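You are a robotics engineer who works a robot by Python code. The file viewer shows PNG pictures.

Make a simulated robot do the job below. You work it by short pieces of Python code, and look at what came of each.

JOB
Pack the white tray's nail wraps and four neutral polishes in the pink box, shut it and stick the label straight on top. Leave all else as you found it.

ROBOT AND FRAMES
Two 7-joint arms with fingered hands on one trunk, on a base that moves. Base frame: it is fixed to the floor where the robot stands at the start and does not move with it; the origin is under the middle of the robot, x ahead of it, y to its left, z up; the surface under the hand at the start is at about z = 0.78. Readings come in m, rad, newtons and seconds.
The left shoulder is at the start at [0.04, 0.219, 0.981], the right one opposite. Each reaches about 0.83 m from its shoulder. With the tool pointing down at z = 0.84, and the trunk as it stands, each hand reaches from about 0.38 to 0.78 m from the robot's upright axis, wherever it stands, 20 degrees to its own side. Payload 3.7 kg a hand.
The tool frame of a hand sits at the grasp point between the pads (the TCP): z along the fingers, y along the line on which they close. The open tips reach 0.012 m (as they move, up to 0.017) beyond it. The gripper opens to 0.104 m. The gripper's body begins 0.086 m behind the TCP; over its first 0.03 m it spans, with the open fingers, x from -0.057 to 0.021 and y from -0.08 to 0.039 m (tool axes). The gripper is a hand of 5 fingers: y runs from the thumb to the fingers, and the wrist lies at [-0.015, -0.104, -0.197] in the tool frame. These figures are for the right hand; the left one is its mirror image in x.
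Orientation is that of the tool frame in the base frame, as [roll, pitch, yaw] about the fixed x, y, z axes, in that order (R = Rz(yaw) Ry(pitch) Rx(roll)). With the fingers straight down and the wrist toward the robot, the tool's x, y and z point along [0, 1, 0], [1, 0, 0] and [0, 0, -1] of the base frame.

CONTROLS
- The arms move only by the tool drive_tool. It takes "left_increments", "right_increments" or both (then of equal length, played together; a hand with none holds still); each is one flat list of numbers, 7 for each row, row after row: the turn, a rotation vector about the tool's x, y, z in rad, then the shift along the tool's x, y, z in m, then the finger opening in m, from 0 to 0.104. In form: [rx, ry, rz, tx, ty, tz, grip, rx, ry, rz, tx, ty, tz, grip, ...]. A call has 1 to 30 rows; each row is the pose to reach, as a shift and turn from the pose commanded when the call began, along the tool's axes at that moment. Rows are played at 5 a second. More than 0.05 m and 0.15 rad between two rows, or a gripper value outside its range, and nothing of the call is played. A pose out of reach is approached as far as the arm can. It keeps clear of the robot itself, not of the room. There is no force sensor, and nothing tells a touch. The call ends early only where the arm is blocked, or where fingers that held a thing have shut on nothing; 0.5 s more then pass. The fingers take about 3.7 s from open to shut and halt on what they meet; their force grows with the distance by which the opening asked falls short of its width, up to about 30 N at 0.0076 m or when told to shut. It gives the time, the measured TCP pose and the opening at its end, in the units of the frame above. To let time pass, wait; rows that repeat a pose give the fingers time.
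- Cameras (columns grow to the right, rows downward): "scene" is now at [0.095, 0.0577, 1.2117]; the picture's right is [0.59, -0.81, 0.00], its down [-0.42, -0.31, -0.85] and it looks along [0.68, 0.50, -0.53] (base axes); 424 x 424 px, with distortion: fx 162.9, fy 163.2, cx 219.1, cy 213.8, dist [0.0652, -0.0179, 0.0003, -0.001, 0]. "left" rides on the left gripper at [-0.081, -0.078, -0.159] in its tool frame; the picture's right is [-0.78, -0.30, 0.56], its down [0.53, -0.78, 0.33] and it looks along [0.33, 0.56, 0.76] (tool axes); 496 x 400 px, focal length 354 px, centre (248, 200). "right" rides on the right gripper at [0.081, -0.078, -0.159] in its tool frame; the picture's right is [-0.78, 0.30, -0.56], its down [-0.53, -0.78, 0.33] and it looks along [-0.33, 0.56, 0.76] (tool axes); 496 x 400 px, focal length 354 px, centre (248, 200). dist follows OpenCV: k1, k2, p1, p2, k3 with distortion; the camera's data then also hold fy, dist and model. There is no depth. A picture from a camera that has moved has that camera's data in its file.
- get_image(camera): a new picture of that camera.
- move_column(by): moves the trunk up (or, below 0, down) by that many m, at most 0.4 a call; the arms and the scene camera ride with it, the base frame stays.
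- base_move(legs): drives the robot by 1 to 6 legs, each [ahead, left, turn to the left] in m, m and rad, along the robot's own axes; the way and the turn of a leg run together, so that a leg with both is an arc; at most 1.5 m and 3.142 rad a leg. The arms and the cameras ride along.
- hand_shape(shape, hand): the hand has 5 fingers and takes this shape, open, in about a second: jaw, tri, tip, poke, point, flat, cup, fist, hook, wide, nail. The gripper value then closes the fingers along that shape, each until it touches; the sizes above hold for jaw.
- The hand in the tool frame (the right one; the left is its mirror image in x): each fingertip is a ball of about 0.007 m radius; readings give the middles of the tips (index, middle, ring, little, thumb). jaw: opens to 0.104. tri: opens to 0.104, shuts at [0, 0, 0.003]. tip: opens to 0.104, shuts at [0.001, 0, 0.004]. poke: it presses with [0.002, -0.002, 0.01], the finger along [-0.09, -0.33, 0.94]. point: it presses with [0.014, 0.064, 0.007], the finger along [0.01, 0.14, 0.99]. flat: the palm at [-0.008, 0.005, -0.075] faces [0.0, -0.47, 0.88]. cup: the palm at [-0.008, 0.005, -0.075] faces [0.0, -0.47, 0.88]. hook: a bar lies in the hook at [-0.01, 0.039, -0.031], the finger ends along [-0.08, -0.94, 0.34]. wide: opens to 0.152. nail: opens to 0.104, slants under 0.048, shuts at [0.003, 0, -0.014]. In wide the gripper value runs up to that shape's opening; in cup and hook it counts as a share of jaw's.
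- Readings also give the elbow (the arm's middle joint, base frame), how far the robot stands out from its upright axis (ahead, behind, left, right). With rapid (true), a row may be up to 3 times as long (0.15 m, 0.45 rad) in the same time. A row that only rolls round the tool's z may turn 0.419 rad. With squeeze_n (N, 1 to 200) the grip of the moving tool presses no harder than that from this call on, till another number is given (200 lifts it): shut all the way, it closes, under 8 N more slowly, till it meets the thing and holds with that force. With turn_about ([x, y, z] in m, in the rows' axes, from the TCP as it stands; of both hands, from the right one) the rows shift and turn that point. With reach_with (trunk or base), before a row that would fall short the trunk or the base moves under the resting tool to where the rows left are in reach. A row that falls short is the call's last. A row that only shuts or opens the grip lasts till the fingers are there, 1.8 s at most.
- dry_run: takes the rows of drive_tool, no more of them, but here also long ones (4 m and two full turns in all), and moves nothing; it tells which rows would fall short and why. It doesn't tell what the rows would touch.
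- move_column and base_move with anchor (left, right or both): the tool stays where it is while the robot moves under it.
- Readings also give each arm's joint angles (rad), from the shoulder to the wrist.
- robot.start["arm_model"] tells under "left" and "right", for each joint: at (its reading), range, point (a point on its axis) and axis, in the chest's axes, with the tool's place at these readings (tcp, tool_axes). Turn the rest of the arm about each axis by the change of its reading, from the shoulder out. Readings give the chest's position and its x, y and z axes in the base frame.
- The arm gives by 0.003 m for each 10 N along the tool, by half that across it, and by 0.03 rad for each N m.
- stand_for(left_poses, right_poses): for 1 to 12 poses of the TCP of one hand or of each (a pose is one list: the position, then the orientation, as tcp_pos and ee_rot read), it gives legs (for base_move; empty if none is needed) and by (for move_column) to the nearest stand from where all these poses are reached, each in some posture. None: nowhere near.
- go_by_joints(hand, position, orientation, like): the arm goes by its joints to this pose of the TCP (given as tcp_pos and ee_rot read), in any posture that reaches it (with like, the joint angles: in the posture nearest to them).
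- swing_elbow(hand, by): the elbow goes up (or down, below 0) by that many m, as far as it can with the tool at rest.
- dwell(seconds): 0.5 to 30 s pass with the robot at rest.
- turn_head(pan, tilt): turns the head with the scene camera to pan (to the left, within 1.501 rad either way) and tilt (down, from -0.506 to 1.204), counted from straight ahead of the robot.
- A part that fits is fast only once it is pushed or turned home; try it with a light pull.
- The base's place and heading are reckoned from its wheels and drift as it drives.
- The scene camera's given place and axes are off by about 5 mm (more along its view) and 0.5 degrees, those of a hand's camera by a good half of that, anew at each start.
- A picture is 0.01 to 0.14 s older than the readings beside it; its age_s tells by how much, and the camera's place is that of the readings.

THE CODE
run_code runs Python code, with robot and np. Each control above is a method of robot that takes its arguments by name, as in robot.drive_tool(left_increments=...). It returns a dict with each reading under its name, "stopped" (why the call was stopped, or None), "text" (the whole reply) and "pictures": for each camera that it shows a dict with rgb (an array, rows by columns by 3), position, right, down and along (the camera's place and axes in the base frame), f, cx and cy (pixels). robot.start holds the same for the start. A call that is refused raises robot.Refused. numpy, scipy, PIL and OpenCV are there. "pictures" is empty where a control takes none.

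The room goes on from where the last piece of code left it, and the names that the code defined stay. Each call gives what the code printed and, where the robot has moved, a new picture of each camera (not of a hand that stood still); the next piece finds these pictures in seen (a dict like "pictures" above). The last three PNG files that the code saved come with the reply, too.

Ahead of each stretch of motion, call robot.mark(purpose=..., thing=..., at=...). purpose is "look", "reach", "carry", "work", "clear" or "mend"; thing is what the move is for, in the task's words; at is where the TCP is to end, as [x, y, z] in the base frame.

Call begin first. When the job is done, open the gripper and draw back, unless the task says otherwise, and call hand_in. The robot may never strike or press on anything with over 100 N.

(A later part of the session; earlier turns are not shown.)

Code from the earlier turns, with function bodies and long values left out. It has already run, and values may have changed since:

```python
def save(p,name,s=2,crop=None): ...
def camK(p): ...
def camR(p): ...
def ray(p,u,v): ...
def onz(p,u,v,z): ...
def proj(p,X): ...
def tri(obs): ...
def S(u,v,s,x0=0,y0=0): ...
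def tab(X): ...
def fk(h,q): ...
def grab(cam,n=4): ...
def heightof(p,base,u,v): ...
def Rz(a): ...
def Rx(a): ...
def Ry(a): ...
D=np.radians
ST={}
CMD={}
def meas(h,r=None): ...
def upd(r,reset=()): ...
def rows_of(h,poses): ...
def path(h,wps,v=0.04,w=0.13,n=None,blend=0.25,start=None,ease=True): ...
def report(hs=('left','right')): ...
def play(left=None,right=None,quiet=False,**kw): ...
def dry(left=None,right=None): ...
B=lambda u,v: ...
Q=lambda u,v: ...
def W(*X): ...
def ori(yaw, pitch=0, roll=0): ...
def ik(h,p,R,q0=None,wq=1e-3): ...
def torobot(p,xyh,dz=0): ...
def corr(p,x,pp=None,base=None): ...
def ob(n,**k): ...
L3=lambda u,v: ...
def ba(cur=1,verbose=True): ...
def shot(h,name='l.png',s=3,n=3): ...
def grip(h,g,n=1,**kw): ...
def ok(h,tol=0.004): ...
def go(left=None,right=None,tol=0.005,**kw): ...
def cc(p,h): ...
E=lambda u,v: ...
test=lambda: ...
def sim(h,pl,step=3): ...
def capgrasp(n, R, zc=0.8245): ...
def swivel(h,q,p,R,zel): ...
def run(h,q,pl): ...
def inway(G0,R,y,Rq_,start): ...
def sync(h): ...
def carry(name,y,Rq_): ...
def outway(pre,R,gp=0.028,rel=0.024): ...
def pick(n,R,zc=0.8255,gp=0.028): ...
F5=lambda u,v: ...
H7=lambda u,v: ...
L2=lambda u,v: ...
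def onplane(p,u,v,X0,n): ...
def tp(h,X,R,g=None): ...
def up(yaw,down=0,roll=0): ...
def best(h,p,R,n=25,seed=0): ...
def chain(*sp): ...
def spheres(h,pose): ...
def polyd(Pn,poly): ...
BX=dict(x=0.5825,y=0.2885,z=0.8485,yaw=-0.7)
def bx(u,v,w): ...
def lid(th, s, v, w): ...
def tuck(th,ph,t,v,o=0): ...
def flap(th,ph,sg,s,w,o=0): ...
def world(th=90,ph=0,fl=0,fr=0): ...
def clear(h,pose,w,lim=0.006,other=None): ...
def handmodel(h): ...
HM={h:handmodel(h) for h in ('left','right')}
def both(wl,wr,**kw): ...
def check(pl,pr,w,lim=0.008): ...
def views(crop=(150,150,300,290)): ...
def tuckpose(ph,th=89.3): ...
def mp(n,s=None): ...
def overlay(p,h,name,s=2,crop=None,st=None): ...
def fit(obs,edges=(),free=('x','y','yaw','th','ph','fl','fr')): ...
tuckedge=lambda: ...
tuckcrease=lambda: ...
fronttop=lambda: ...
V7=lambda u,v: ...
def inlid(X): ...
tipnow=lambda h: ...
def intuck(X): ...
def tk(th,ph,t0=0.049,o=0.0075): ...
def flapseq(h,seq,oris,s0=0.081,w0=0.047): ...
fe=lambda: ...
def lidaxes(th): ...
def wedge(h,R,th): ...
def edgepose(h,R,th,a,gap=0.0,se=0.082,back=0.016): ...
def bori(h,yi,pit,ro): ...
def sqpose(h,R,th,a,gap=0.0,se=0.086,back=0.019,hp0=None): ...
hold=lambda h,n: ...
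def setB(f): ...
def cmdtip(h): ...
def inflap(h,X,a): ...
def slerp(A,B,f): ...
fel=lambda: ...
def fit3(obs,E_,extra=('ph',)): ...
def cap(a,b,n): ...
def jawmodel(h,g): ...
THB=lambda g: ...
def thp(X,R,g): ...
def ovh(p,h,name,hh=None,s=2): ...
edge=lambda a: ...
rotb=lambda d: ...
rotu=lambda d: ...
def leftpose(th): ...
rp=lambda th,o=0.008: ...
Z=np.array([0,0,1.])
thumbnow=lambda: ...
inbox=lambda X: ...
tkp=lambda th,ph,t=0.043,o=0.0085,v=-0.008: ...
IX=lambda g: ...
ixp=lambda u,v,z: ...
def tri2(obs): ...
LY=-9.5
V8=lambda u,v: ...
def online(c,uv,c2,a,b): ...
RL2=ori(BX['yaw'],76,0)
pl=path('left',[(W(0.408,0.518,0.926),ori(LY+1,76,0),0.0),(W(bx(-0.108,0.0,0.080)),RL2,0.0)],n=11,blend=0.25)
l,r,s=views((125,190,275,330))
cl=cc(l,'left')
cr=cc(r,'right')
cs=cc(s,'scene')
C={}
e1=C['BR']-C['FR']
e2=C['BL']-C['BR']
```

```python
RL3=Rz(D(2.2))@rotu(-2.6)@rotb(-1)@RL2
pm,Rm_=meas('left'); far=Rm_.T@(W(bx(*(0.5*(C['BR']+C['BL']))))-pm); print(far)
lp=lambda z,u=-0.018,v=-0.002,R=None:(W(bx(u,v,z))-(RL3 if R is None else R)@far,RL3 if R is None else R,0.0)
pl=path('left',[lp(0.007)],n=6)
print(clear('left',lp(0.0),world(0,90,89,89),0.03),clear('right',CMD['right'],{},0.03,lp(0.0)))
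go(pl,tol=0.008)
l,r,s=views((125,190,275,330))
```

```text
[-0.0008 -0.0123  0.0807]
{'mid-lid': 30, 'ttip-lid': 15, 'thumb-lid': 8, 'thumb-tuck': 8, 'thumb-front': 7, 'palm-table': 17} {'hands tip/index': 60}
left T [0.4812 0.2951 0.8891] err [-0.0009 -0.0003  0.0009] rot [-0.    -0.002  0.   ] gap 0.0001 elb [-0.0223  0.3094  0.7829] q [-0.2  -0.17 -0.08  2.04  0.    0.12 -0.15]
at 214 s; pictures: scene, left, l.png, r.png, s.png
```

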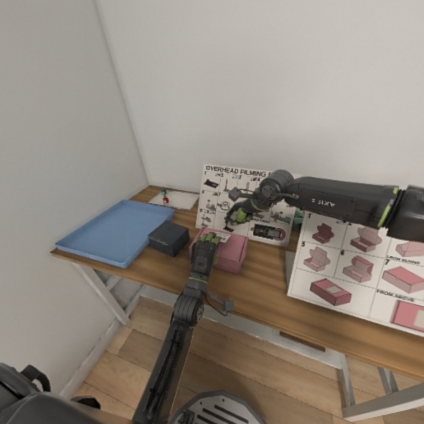

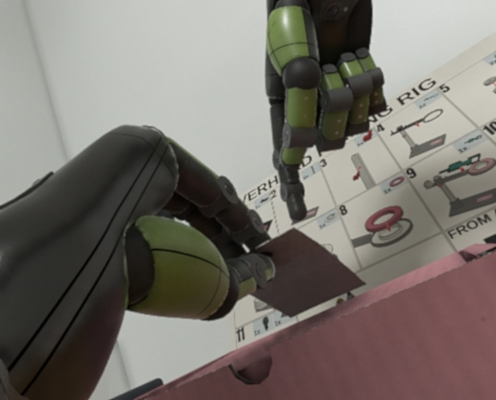

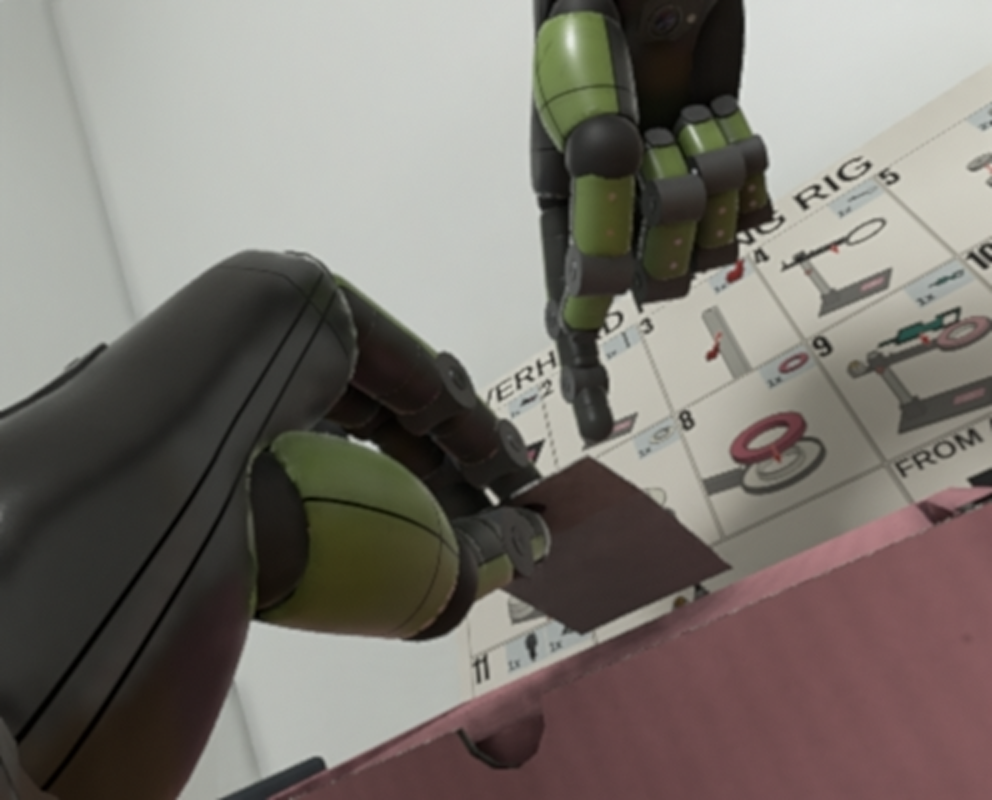

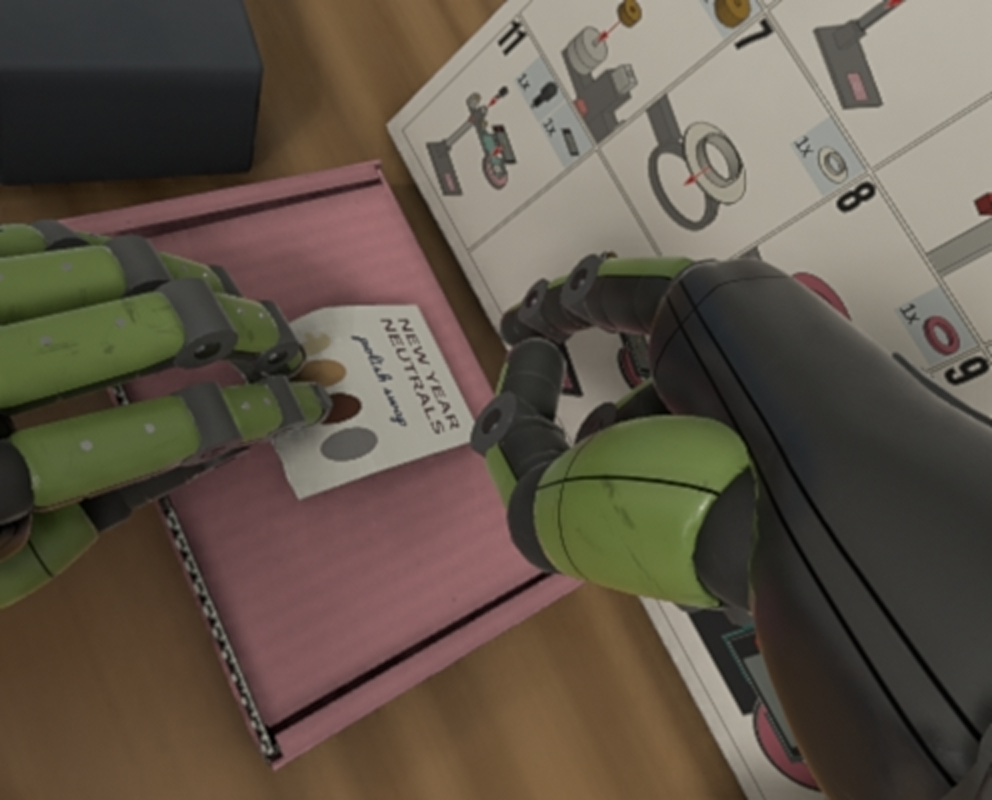

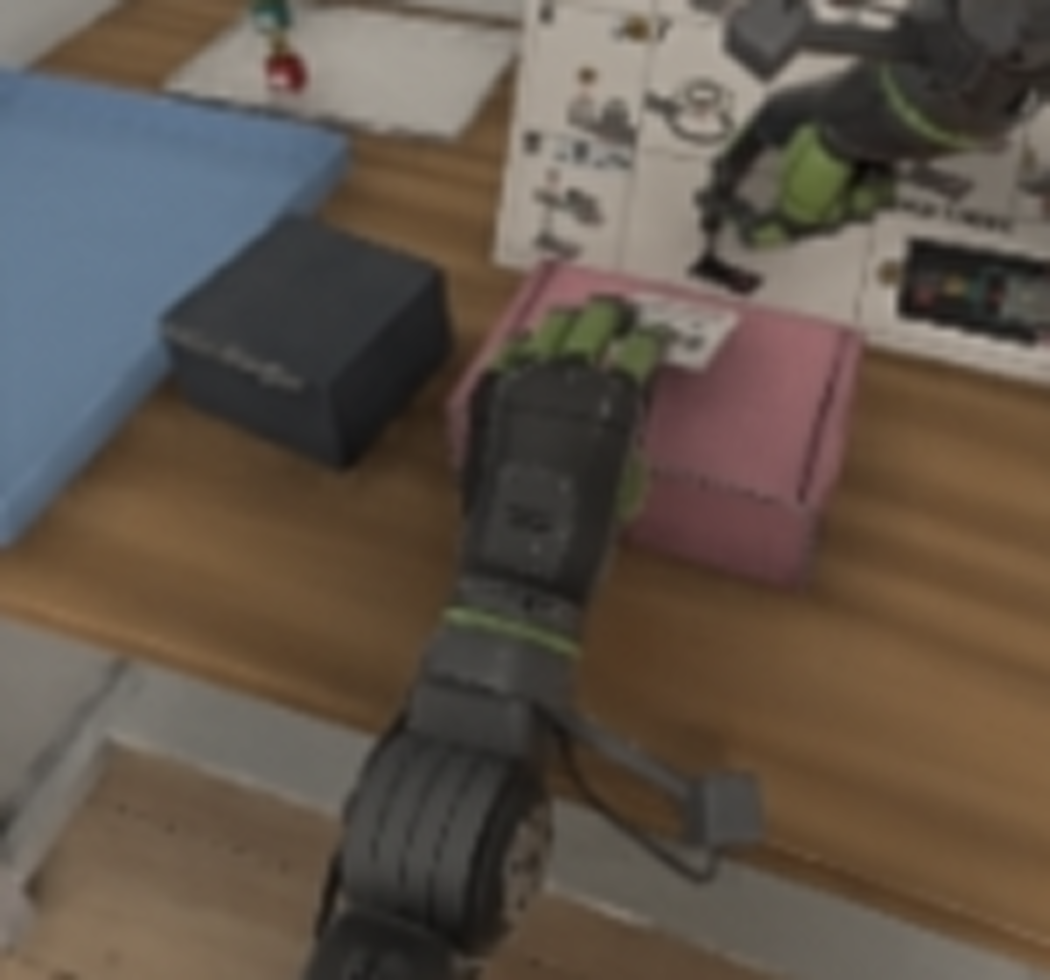

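```python
cl=cc(l,'left'); cr=cc(r,'right')
def edgefit(p,a,b,n=24,w=4):
    """sub-pixel edge between picture points a and b (1x coordinates)"""
    from scipy.ndimage import map_coordinates
    im=p['rgb'].astype(float); a=np.array(a,float); b=np.array(b,float); t=(b-a)/np.linalg.norm(b-a); nn=np.array([-t[1],t[0]]); ds=np.arange(-w,w+.01,.25); P=[]
    for x in np.linspace(a,b,n):
        Q=x+ds[:,None]*nn; v=np.stack([map_coordinates(im[...,k],[Q[:,1],Q[:,0]],order=1) for k in range(3)],1)
        g=np.linalg.norm(np.diff(v,axis=0),axis=1)**3; P.append(x+nn*((ds[1:]-.125)@g/g.sum()))
    P=np.array(P); m=P.mean(0); d=np.linalg.svd(P-m)[2][0]
    return m+d*((a-m)@d),m+d*((b-m)@d)
def line_on(c,p,a,b,z):
    A,B=[inbox(tab(onz(c,*q,z))) for q in edgefit(p,a,b)]; d=B-A
    ang=(np.degrees(np.arctan2(d[1],d[0]))+45)%90-45
    return A.round(4),B.round(4),round(ang,2)
print('back',line_on(cr,r,L2(390,192),L2(488,382),0.851))
print('right',line_on(cr,r,L2(290,761),L2(575,589),0.8505))
print('left',line_on(cr,r,L2(90,215),L2(370,162),0.851))
print('label far',line_on(cr,r,L2(421,314),L2(472,412),0.858))
for n,a,b in [('FR',(589,457),(299,499)),('BL',(582,634),(417,306))]:
    X,e=tri2([(cl,L2(*a)),(cr,L2(*b))]); C[n]=inbox(X); print(n,C[n],e)
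C['BR']=inbox(online(cl,L2(732,568),cr,L2(299,499),L2(471,443))); print(C['BR'])
```

```text
back (array([-0.0029,  0.0843,  0.0025]), array([-0.0028, -0.0096,  0.0025]), np.float64(0.02))
right (array([-0.1261, -0.0987,  0.002 ]), array([-0.0094, -0.0985,  0.002 ]), np.float64(0.11))
left (array([-0.1173,  0.1004,  0.0025]), array([-0.0057,  0.1005,  0.0025]), np.float64(0.07))
label far (array([-0.0198,  0.0248,  0.0095]), array([-0.0199, -0.0199,  0.0095]), np.float64(-0.21))
FR [-0.0992 -0.0318  0.044 ] [0.0016, 0.0016]
BL [-0.0182  0.0273  0.0074] [0.002, 0.002]
[-0.0099 -0.0317  0.0067]
at 214 s; pictures: none, as the robot has not moved
```

```python
RP=CMD['right'][1]; rq=lambda u,v,z:tp('right',bx(u,v,z),RP)
pl=[lp(0.005),lp(0.002),lp(0.0),lp(-0.001)]; pl+=[pl[-1]]*4
pr=[rq(-0.021,-0.011,0.066),rq(-0.023,-0.008,0.054),rq(-0.026,-0.005,0.040),rq(-0.028,-0.003,0.027),rq(-0.028,-0.002,0.017),rq(-0.028,-0.002,0.010),rq(-0.028,-0.002,0.006),rq(-0.028,-0.002,0.0045)]
robot.mark(purpose="work",thing="label",at=list(map(float,pr[-1][0])))
go(pl,pr,tol=0.012)
l,r,s=views((125,190,275,330))
```

```text
left T [0.4828 0.2958 0.8793] err [ 0.0007  0.0005 -0.0009] rot [ 0.002 -0.002  0.001] gap 0.0001 elb [-0.029   0.3165  0.7782] q [-0.21 -0.15 -0.09  2.01  0.13  0.15 -0.26]
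right T [0.505  0.2434 0.8595] err [ 0.0001 -0.0003  0.0022] rot [ 0.007 -0.002  0.   ] gap 0.0 elb [ 0.3299 -0.0972  1.1342] q [ 1.73  0.14 -1.9   1.34 -1.51  0.76 -2.51]
at 216 s; pictures: scene, right, left, l.png, r.png, s.png
```

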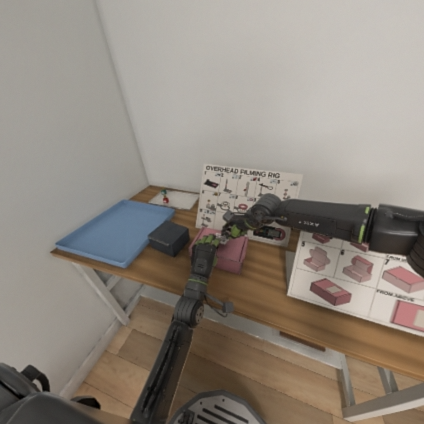

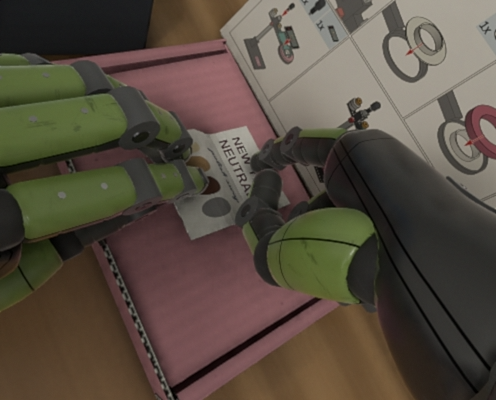

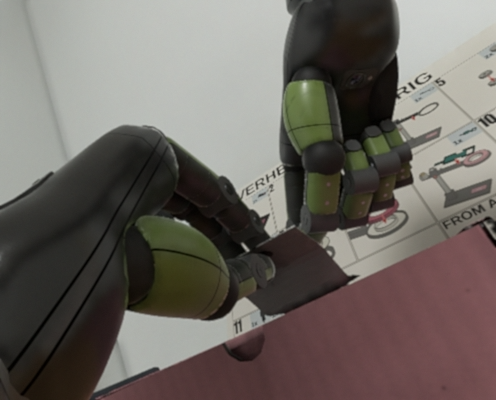

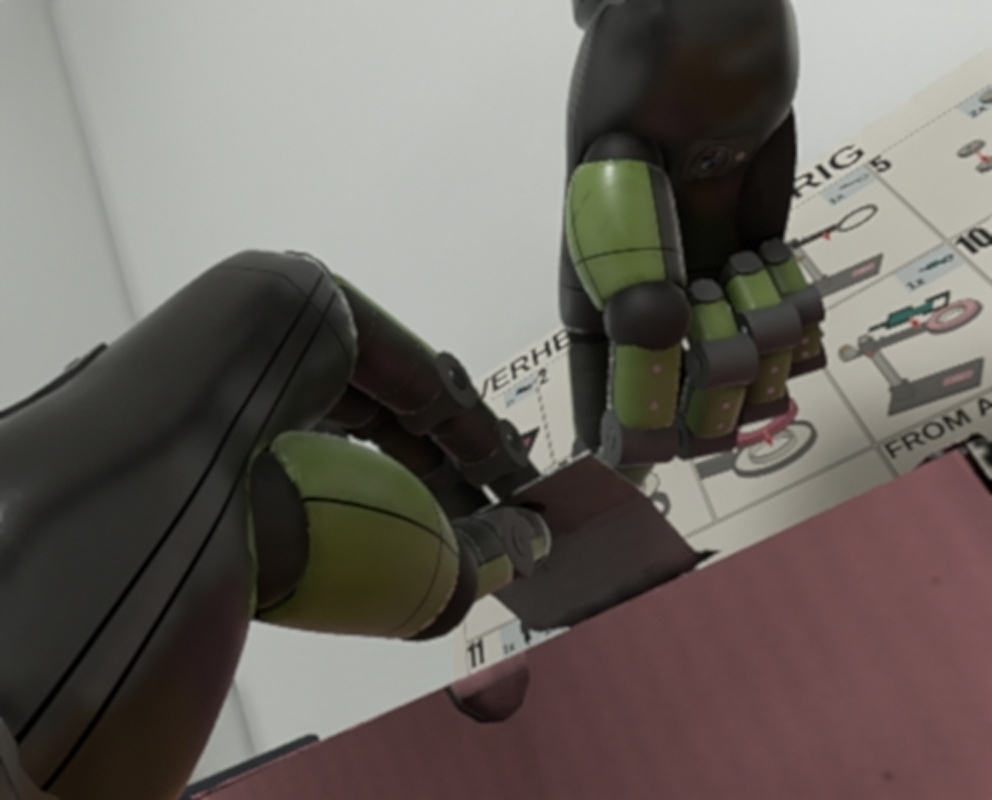

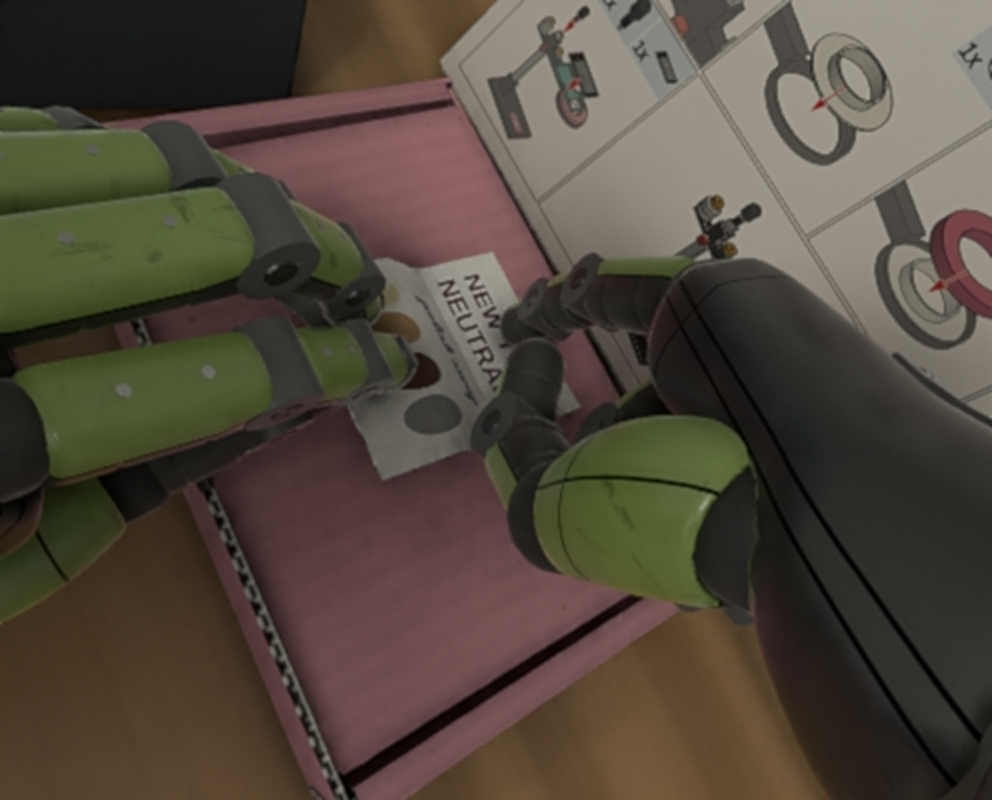

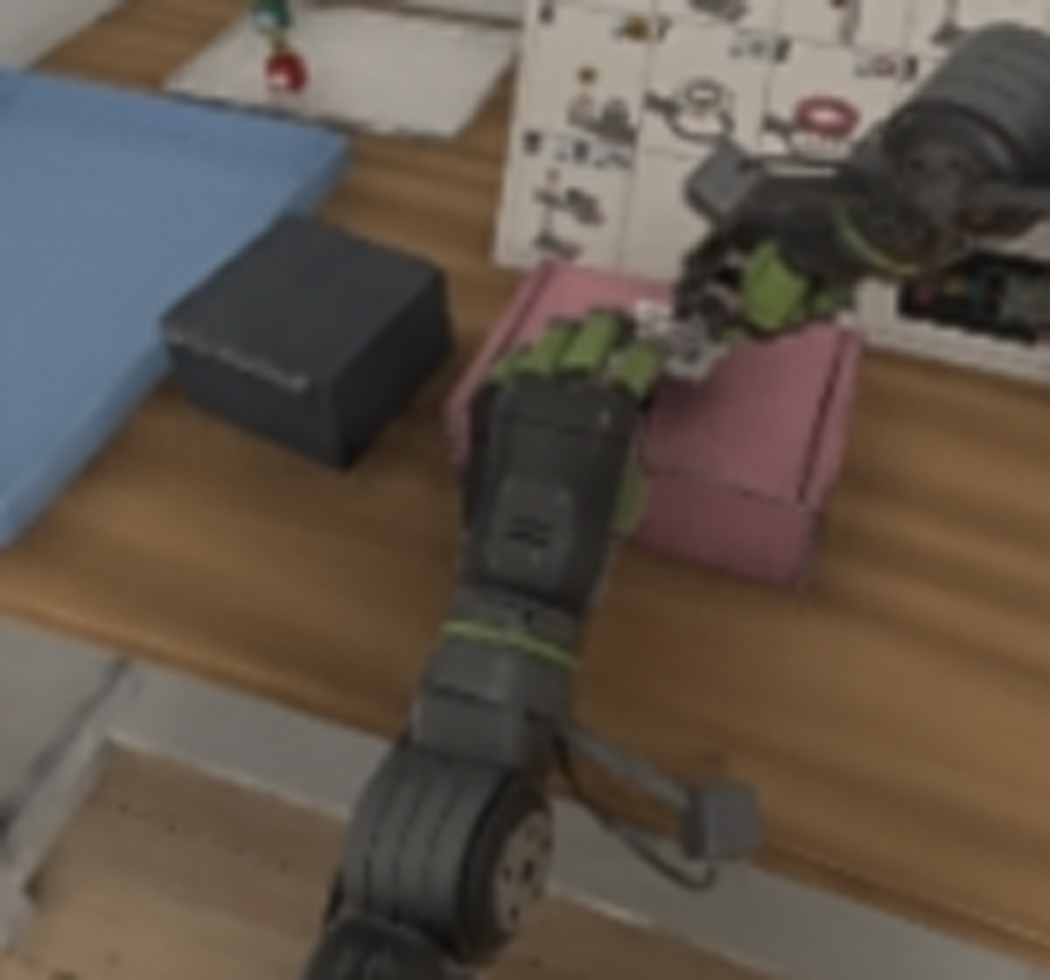

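```python
cl=cc(l,'left'); cr=cc(r,'right')
print('back',line_on(cr,r,L2(462,112),L2(548,268),0.851))
print('right',line_on(cr,r,L2(388,796),L2(668,616),0.8505))
for z in (0.850,0.853):
    A=inbox(tab(onz(cr,*L2(491,253),z))); B=inbox(tab(onz(cr,*L2(579,407),z))); print(A,B,np.degrees(np.arctan2(-(A-B)[0],(A-B)[1])))
print(inbox(tri2([(cl,L2(719,550)),(cr,L2(579,407))])[0]), inbox(tipnow('right')))
save(r,'r.png',6,(160,110,320,250)); save(l,'l.png',6,(220,200,400,340))
```

```text
back (array([-0.0017,  0.0864,  0.0025]), array([-0.0015,  0.0199,  0.0025]), np.float64(0.14))
right (array([-0.1202, -0.0981,  0.002 ]), array([-0.025 , -0.0991,  0.002 ]), np.float64(-0.63))
[-0.0203  0.0311  0.0015] [-0.0178 -0.0287  0.0015] 2.3838387913273684
[-0.0224  0.0298  0.0045] [-0.0199 -0.0291  0.0045] 2.3838387913273213
[-0.0194 -0.0308  0.0044] [-0.029  -0.0018  0.0078]
at 216 s; pictures: r.png, l.png
```

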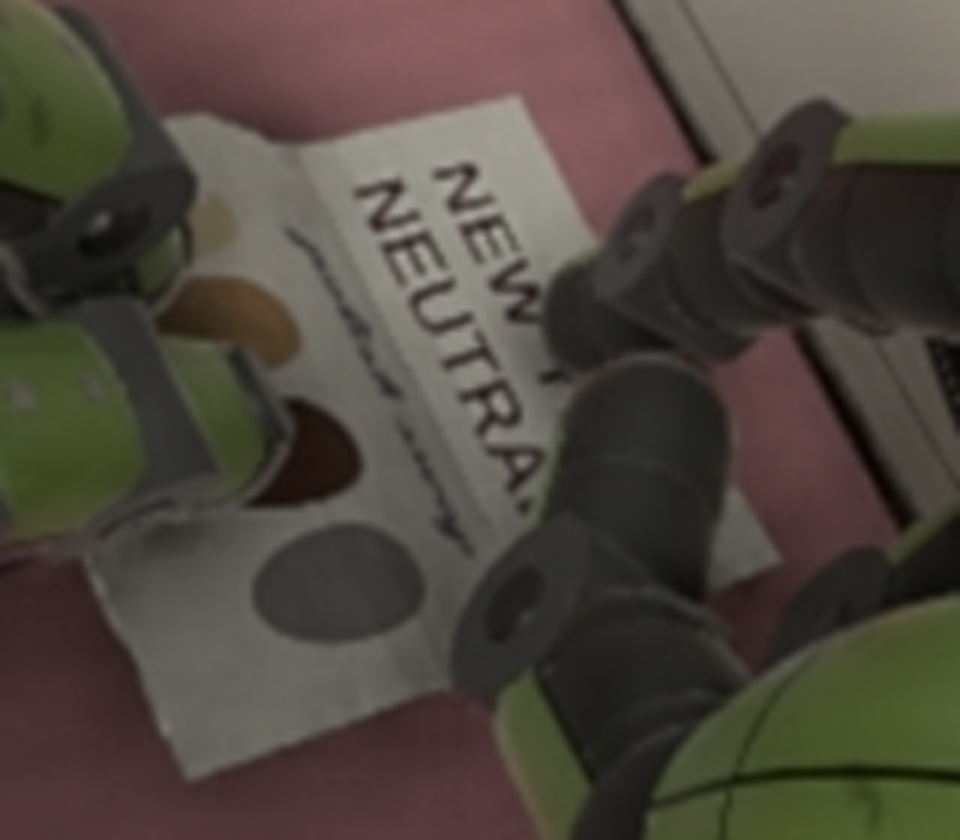

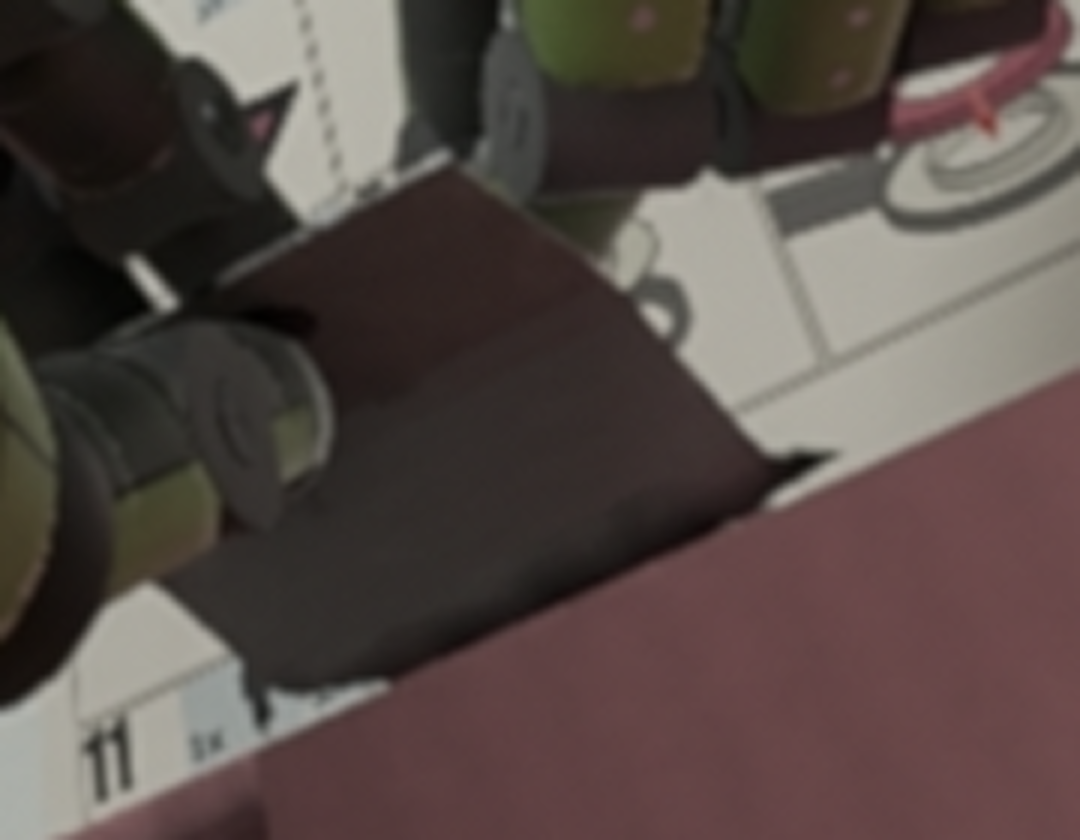

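```python
p0,R0=CMD['left']; ub=W(bx(1,0,0))-W(bx(0,0,0)); vb=W(bx(0,1,0))-W(bx(0,0,0))
p1=p0+0.002*vb+0.002*Z
robot.mark(purpose="clear",thing="label",at=list(map(float,p1-0.055*ub+0.006*Z)))
pl=[(p0+0.002*vb,R0,0.0),(p0+0.002*vb,R0,0.014)]+path('left',[(p1-0.055*ub+0.006*Z,R0,0.022)],n=7,start=(p1,R0,0.014))
go(pl,tol=0.008)
l,r,s=views((125,190,275,330)); report(['right'])
```

```text
left T [0.4258 0.2997 0.8888] err [-0.0013  0.0006  0.0006] rot [ 0.002 -0.002  0.001] gap 0.0227 elb [-0.0792  0.3326  0.7892] q [-0.38 -0.09 -0.15  2.18  0.42  0.18 -0.54]
right T [0.5047 0.2438 0.8592] err [-0.0002  0.0001  0.0019] rot [ 0.008 -0.002  0.003] gap 0.0 elb [ 0.3338 -0.0976  1.1324] q [ 1.73  0.14 -1.9   1.34 -1.51  0.75 -2.51]
at 219 s; pictures: scene, left, l.png, r.png, s.png
```

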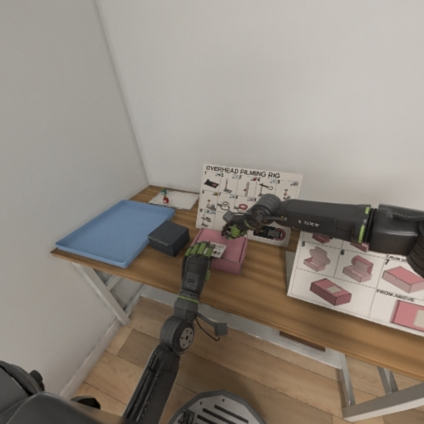

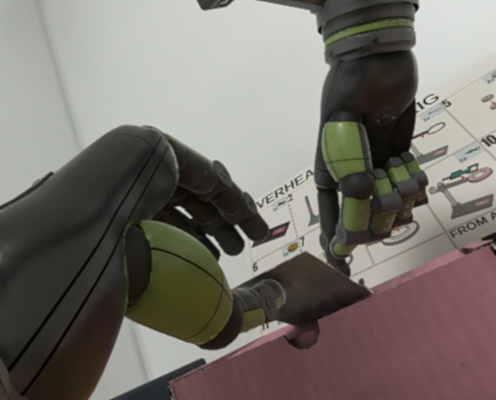

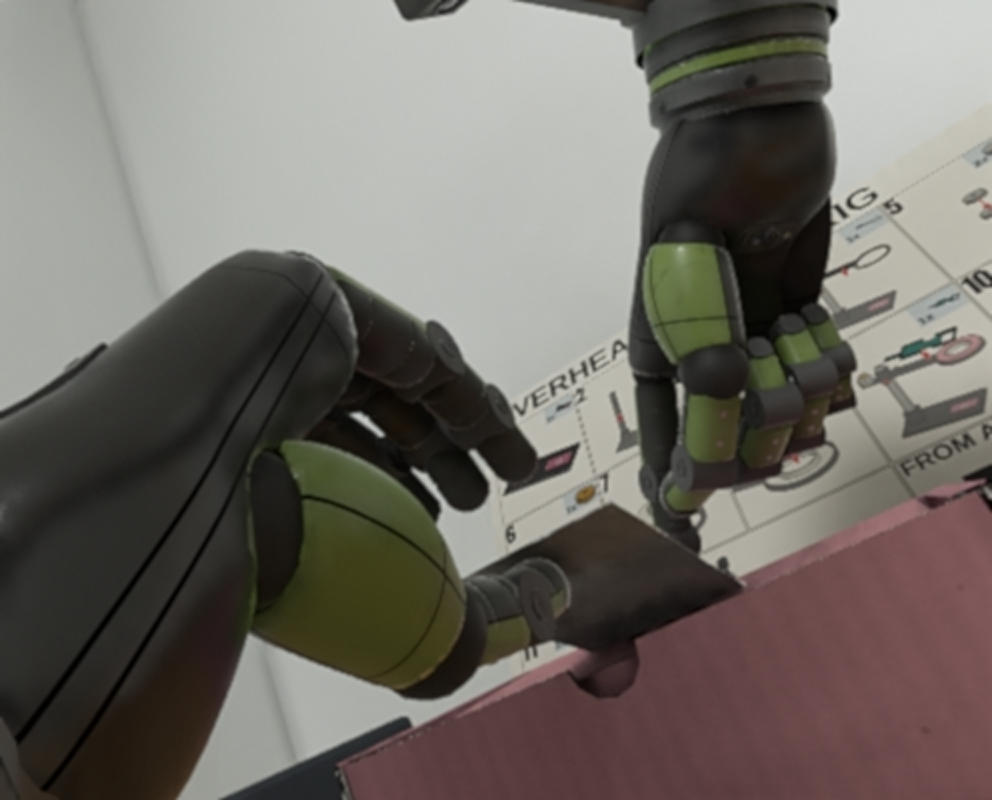

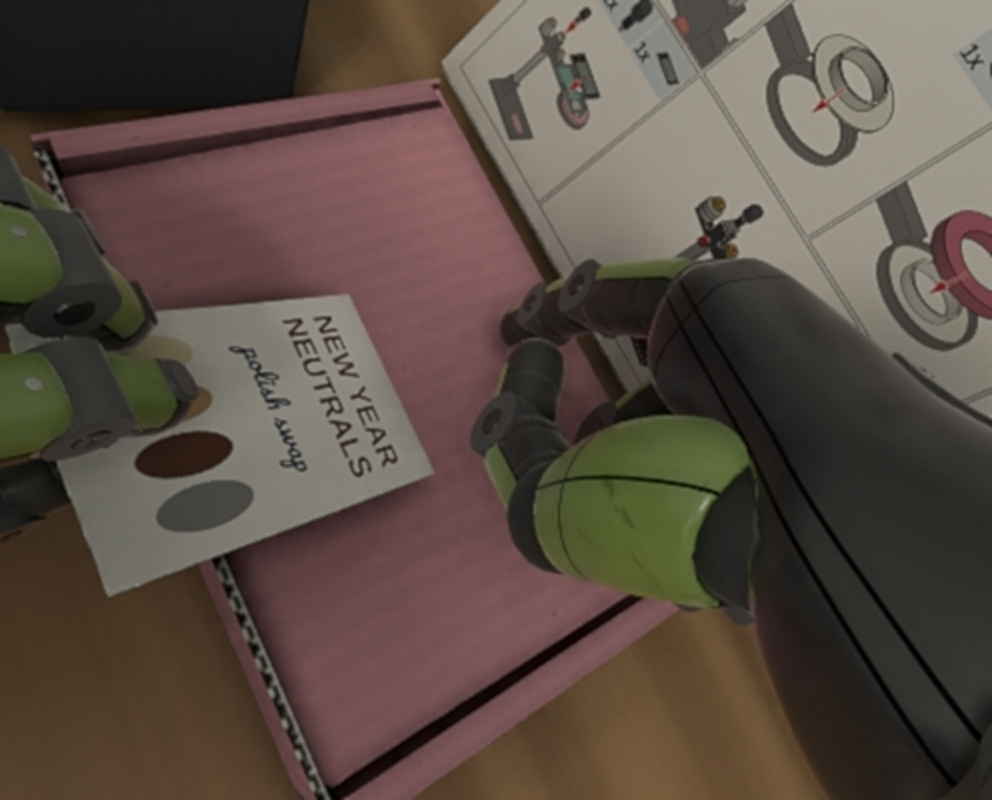

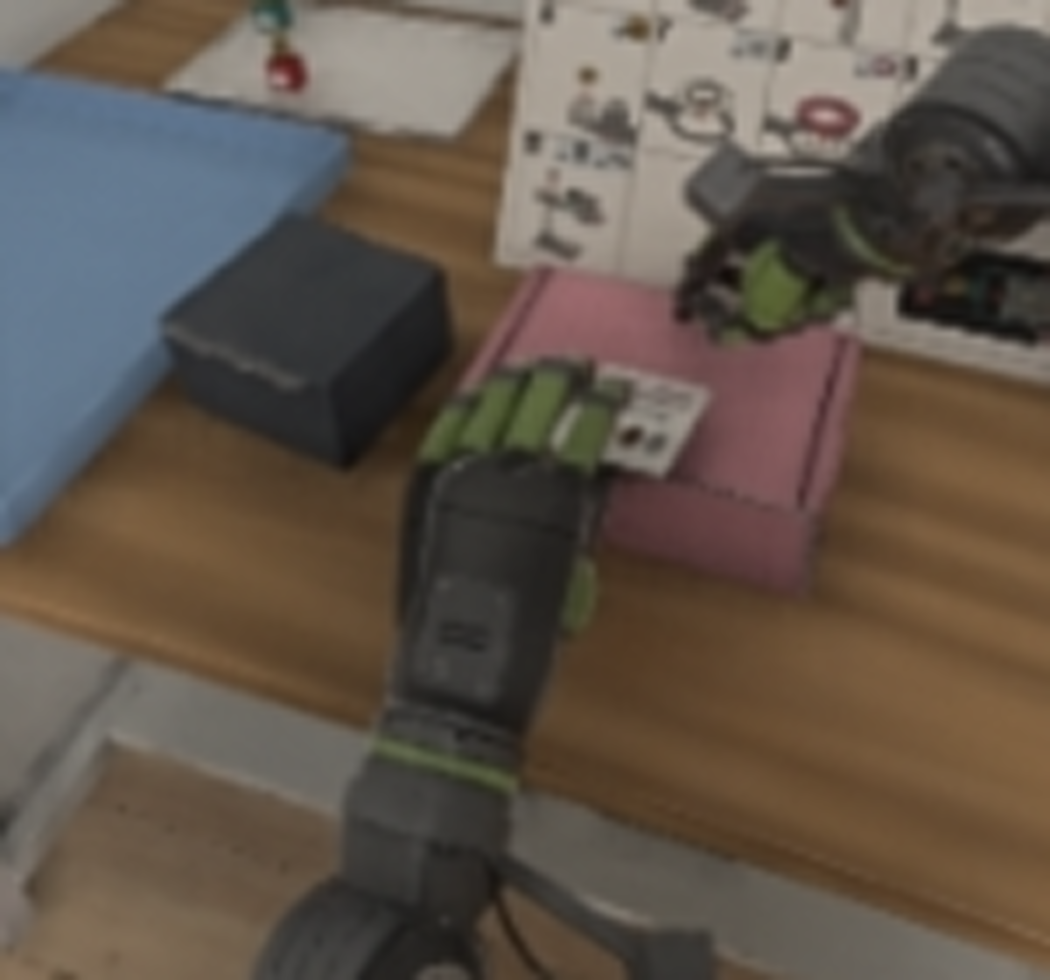

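```python
cl=cc(l,'left'); cr=cc(r,'right'); cs=cc(s,'scene')
print('back',line_on(cr,r,L2(450,112),L2(542,272),0.851))
print('right',line_on(cr,r,L2(380,796),L2(668,614),0.8505))
print('left',line_on(cr,r,L2(60,131),L2(420,81),0.851))
for n,a,b in [('FR',(609,502),(109,596)),('BR',(745,585),(434,473))]:
    X,e=tri2([(cl,L2(*a)),(cr,L2(*b))]); C[n]=inbox(X); print(n,C[n],e)
print(np.linalg.norm(C['FR']-C['BR']),inbox(thumbnow()),ST['left_fingertips'])
print(inbox(tab(onz(cr,*L2(348,295),BX['z']+C['BR'][2]))))
print(ST['text'][:1500])
save(r,'r.png',4,(0,120,240,320)); save(l,'l.png',6,(220,220,400,360))
```

```text
back (array([-0.0086,  0.0869,  0.0025]), array([-0.0077,  0.0191,  0.0025]), np.float64(0.75))
right (array([-0.1225, -0.0947,  0.002 ]), array([-0.0251, -0.0992,  0.002 ]), np.float64(-2.65))
left (array([-0.13  ,  0.0998,  0.0025]), array([-0.0143,  0.1012,  0.0025]), np.float64(0.71))
FR [-0.1576 -0.0299  0.0322] [0.0009, 0.0009]
BR [-0.0734 -0.0301  0.0008] [0.0012, 0.0012]
0.08987775929027067 [-0.1509 -0.0016  0.0208] [[-0.0065, 0.0187, 0.0042], [0.0112, 0.0177, 0.004], [0.027, 0.0182, -0.0001], [0.0427, 0.0199, -0.0123], [-0.0006, -0.0194, 0.0032]]
[-0.0737  0.0309  0.0008]
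clock: 218.6
left_tcp_pos: [0.3478, 0.3875, 0.8888]
left_ee_rot: [1.83, 0.044, 1.805]
left_finger_gap: 0.0227
left_shape: jaw
left_fingertips: [[-0.0065, 0.0187, 0.0042], [0.0112, 0.0177, 0.004], [0.027, 0.0182, -0.0001], [0.0427, 0.0199, -0.0123], [-0.0006, -0.0194, 0.0032]]
left_joint angles: [-0.384, -0.087, -0.148, 2.178, 0.415, 0.18, -0.538]
left_elbow: [-0.1517, 0.3064, 0.7892]
right_tcp_pos: [0.4372, 0.3507, 0.8592]
right_ee_rot: [-3.043, -0.177, 2.446]
right_finger_gap: 0.0
right_shape: point
right_fingertips: [[0.0151, 0.0634, -0.0004], [-0.01, -0.0071, -0.0565], [-0.025, -0.0103, -0.0626], [-0.0365, -0.0097, -0.0671], [0.0165, 0.0299, -0.0269]]
right_joint angles: [1.726, 0.136, -1.904, 1.337, -1.508, 0.754, -2.508]
right_elbow: [0.3472, -0.0203, 1.1324]
left joints allow a turn about the tool's z of: [4.887, 0.0]
trunk travel left (down, up): [-0.327, 0.144]
robot x, y, heading: [-0.0533, 0.1376, 0.225]
stands out: [0.597, 0.386, 0.278, 0.315]
chest position: [-0.0528, 0.1376, 1.0894]
chest axes: [[0.9751, 0.2216, -0.0005], [-0.2216, 0.9751, -0.0003], [0.0004, 0.0004, 1.0]]
head pan, tilt: [0.3, 0.649]
at 219 s; pictures: r.png, l.png
```

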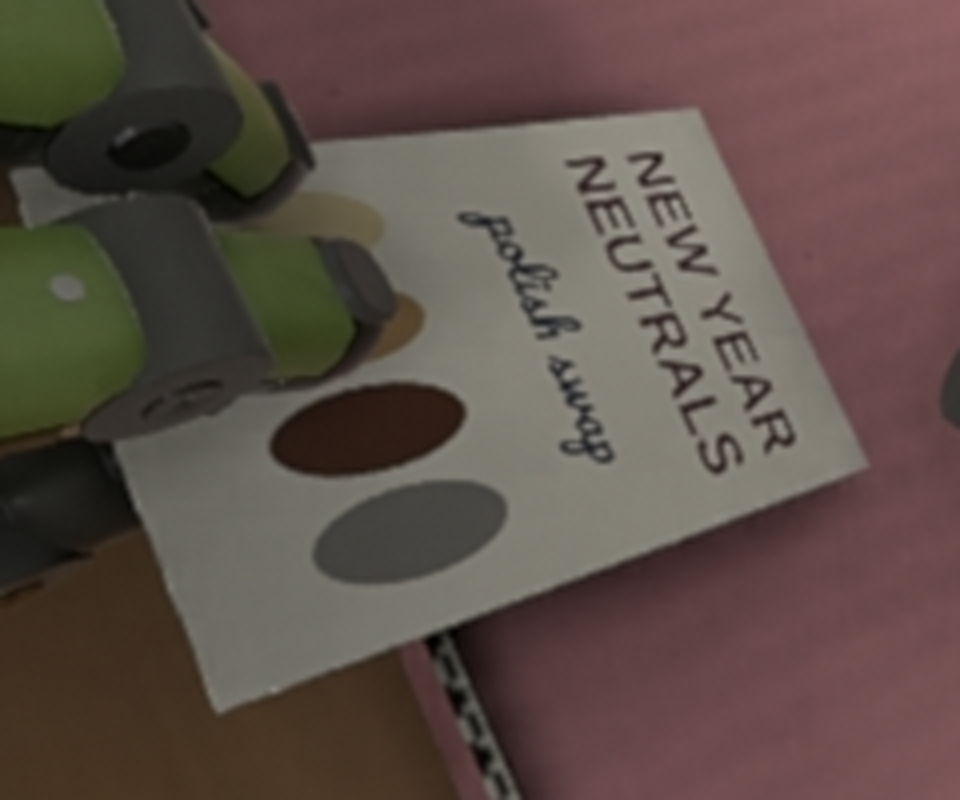

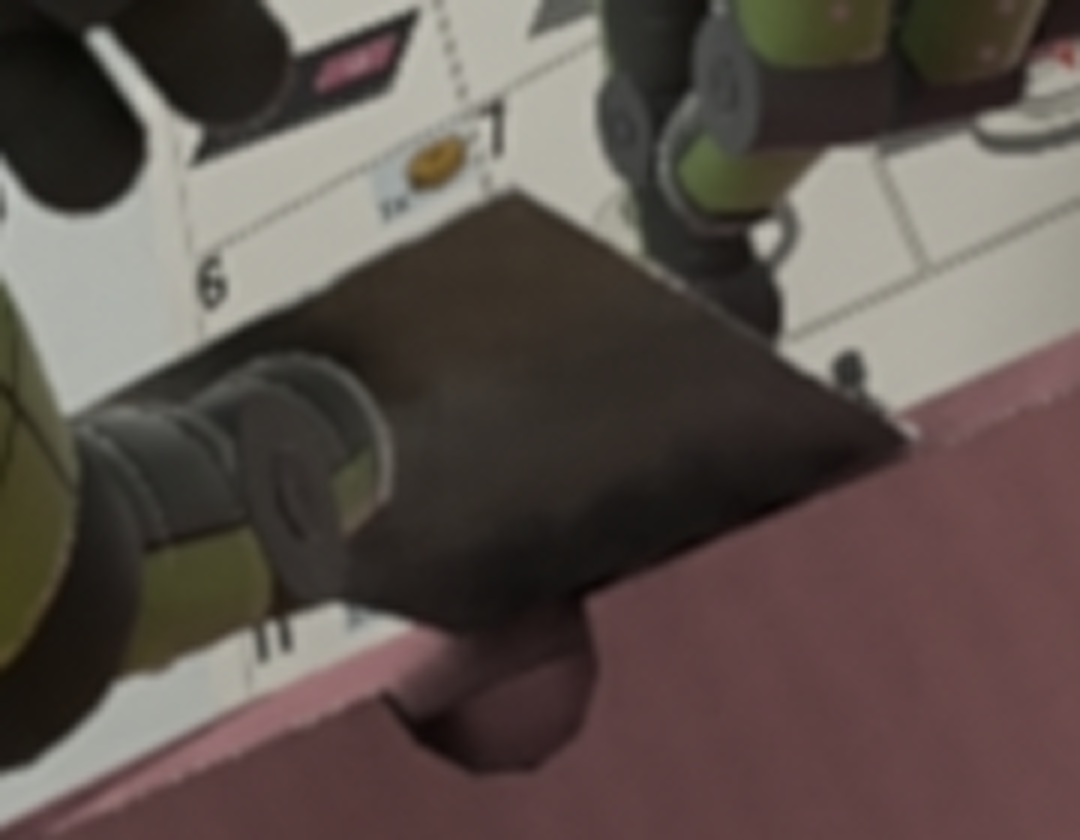

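```python
BX['x']-=0.0055; BX['y']+=0.0008; BX['yaw']+=0.6
ub=W(bx(1,0,0))-W(bx(0,0,0)); vb=W(bx(0,1,0))-W(bx(0,0,0))
p0,R0=CMD['left']; t0=ST['clock']
robot.mark(purpose="mend",thing="label",at=list(map(float,lp(0.0)[0])))
pl=[(p0-R0[:,1]*d,R0,g) for d,g in [(0.001,0.017),(0.003,0.012),(0.005,0.006),(0.007,0.0),(0.008,0.0),(0.008,0.0)]]
pr=path('right',[rq(-0.026,-0.004,0.040)],n=6)
go(pl,pr,tol=0.008); print(ST['clock']-t0,ST['left_fingertips'])
l,r,s=views((125,190,275,330))
```

```text
left T [0.4227 0.2979 0.8799] err [-0.0023 -0.0008 -0.0006] rot [ 0.001 -0.002  0.   ] gap 0.0106 elb [-0.0802  0.3514  0.788 ] q [-0.39 -0.03 -0.18  2.16  0.6   0.23 -0.7 ]
right T [0.5003 0.2427 0.8936] err [-0.0011  0.0005  0.0008] rot [-0.002  0.003  0.001] gap 0.0 elb [ 0.3281 -0.1017  1.1527] q [ 1.78  0.15 -1.87  1.36 -1.46  0.82 -2.52]
1.8000000000000114 [[-0.0059, 0.008, 0.0018], [0.0107, 0.0104, 0.0024], [0.0267, 0.0066, 0.0006], [0.042, 0.0086, -0.0126], [-0.0014, -0.0026, -0.0011]]
at 220 s; pictures: scene, right, left, l.png, r.png, s.png
```

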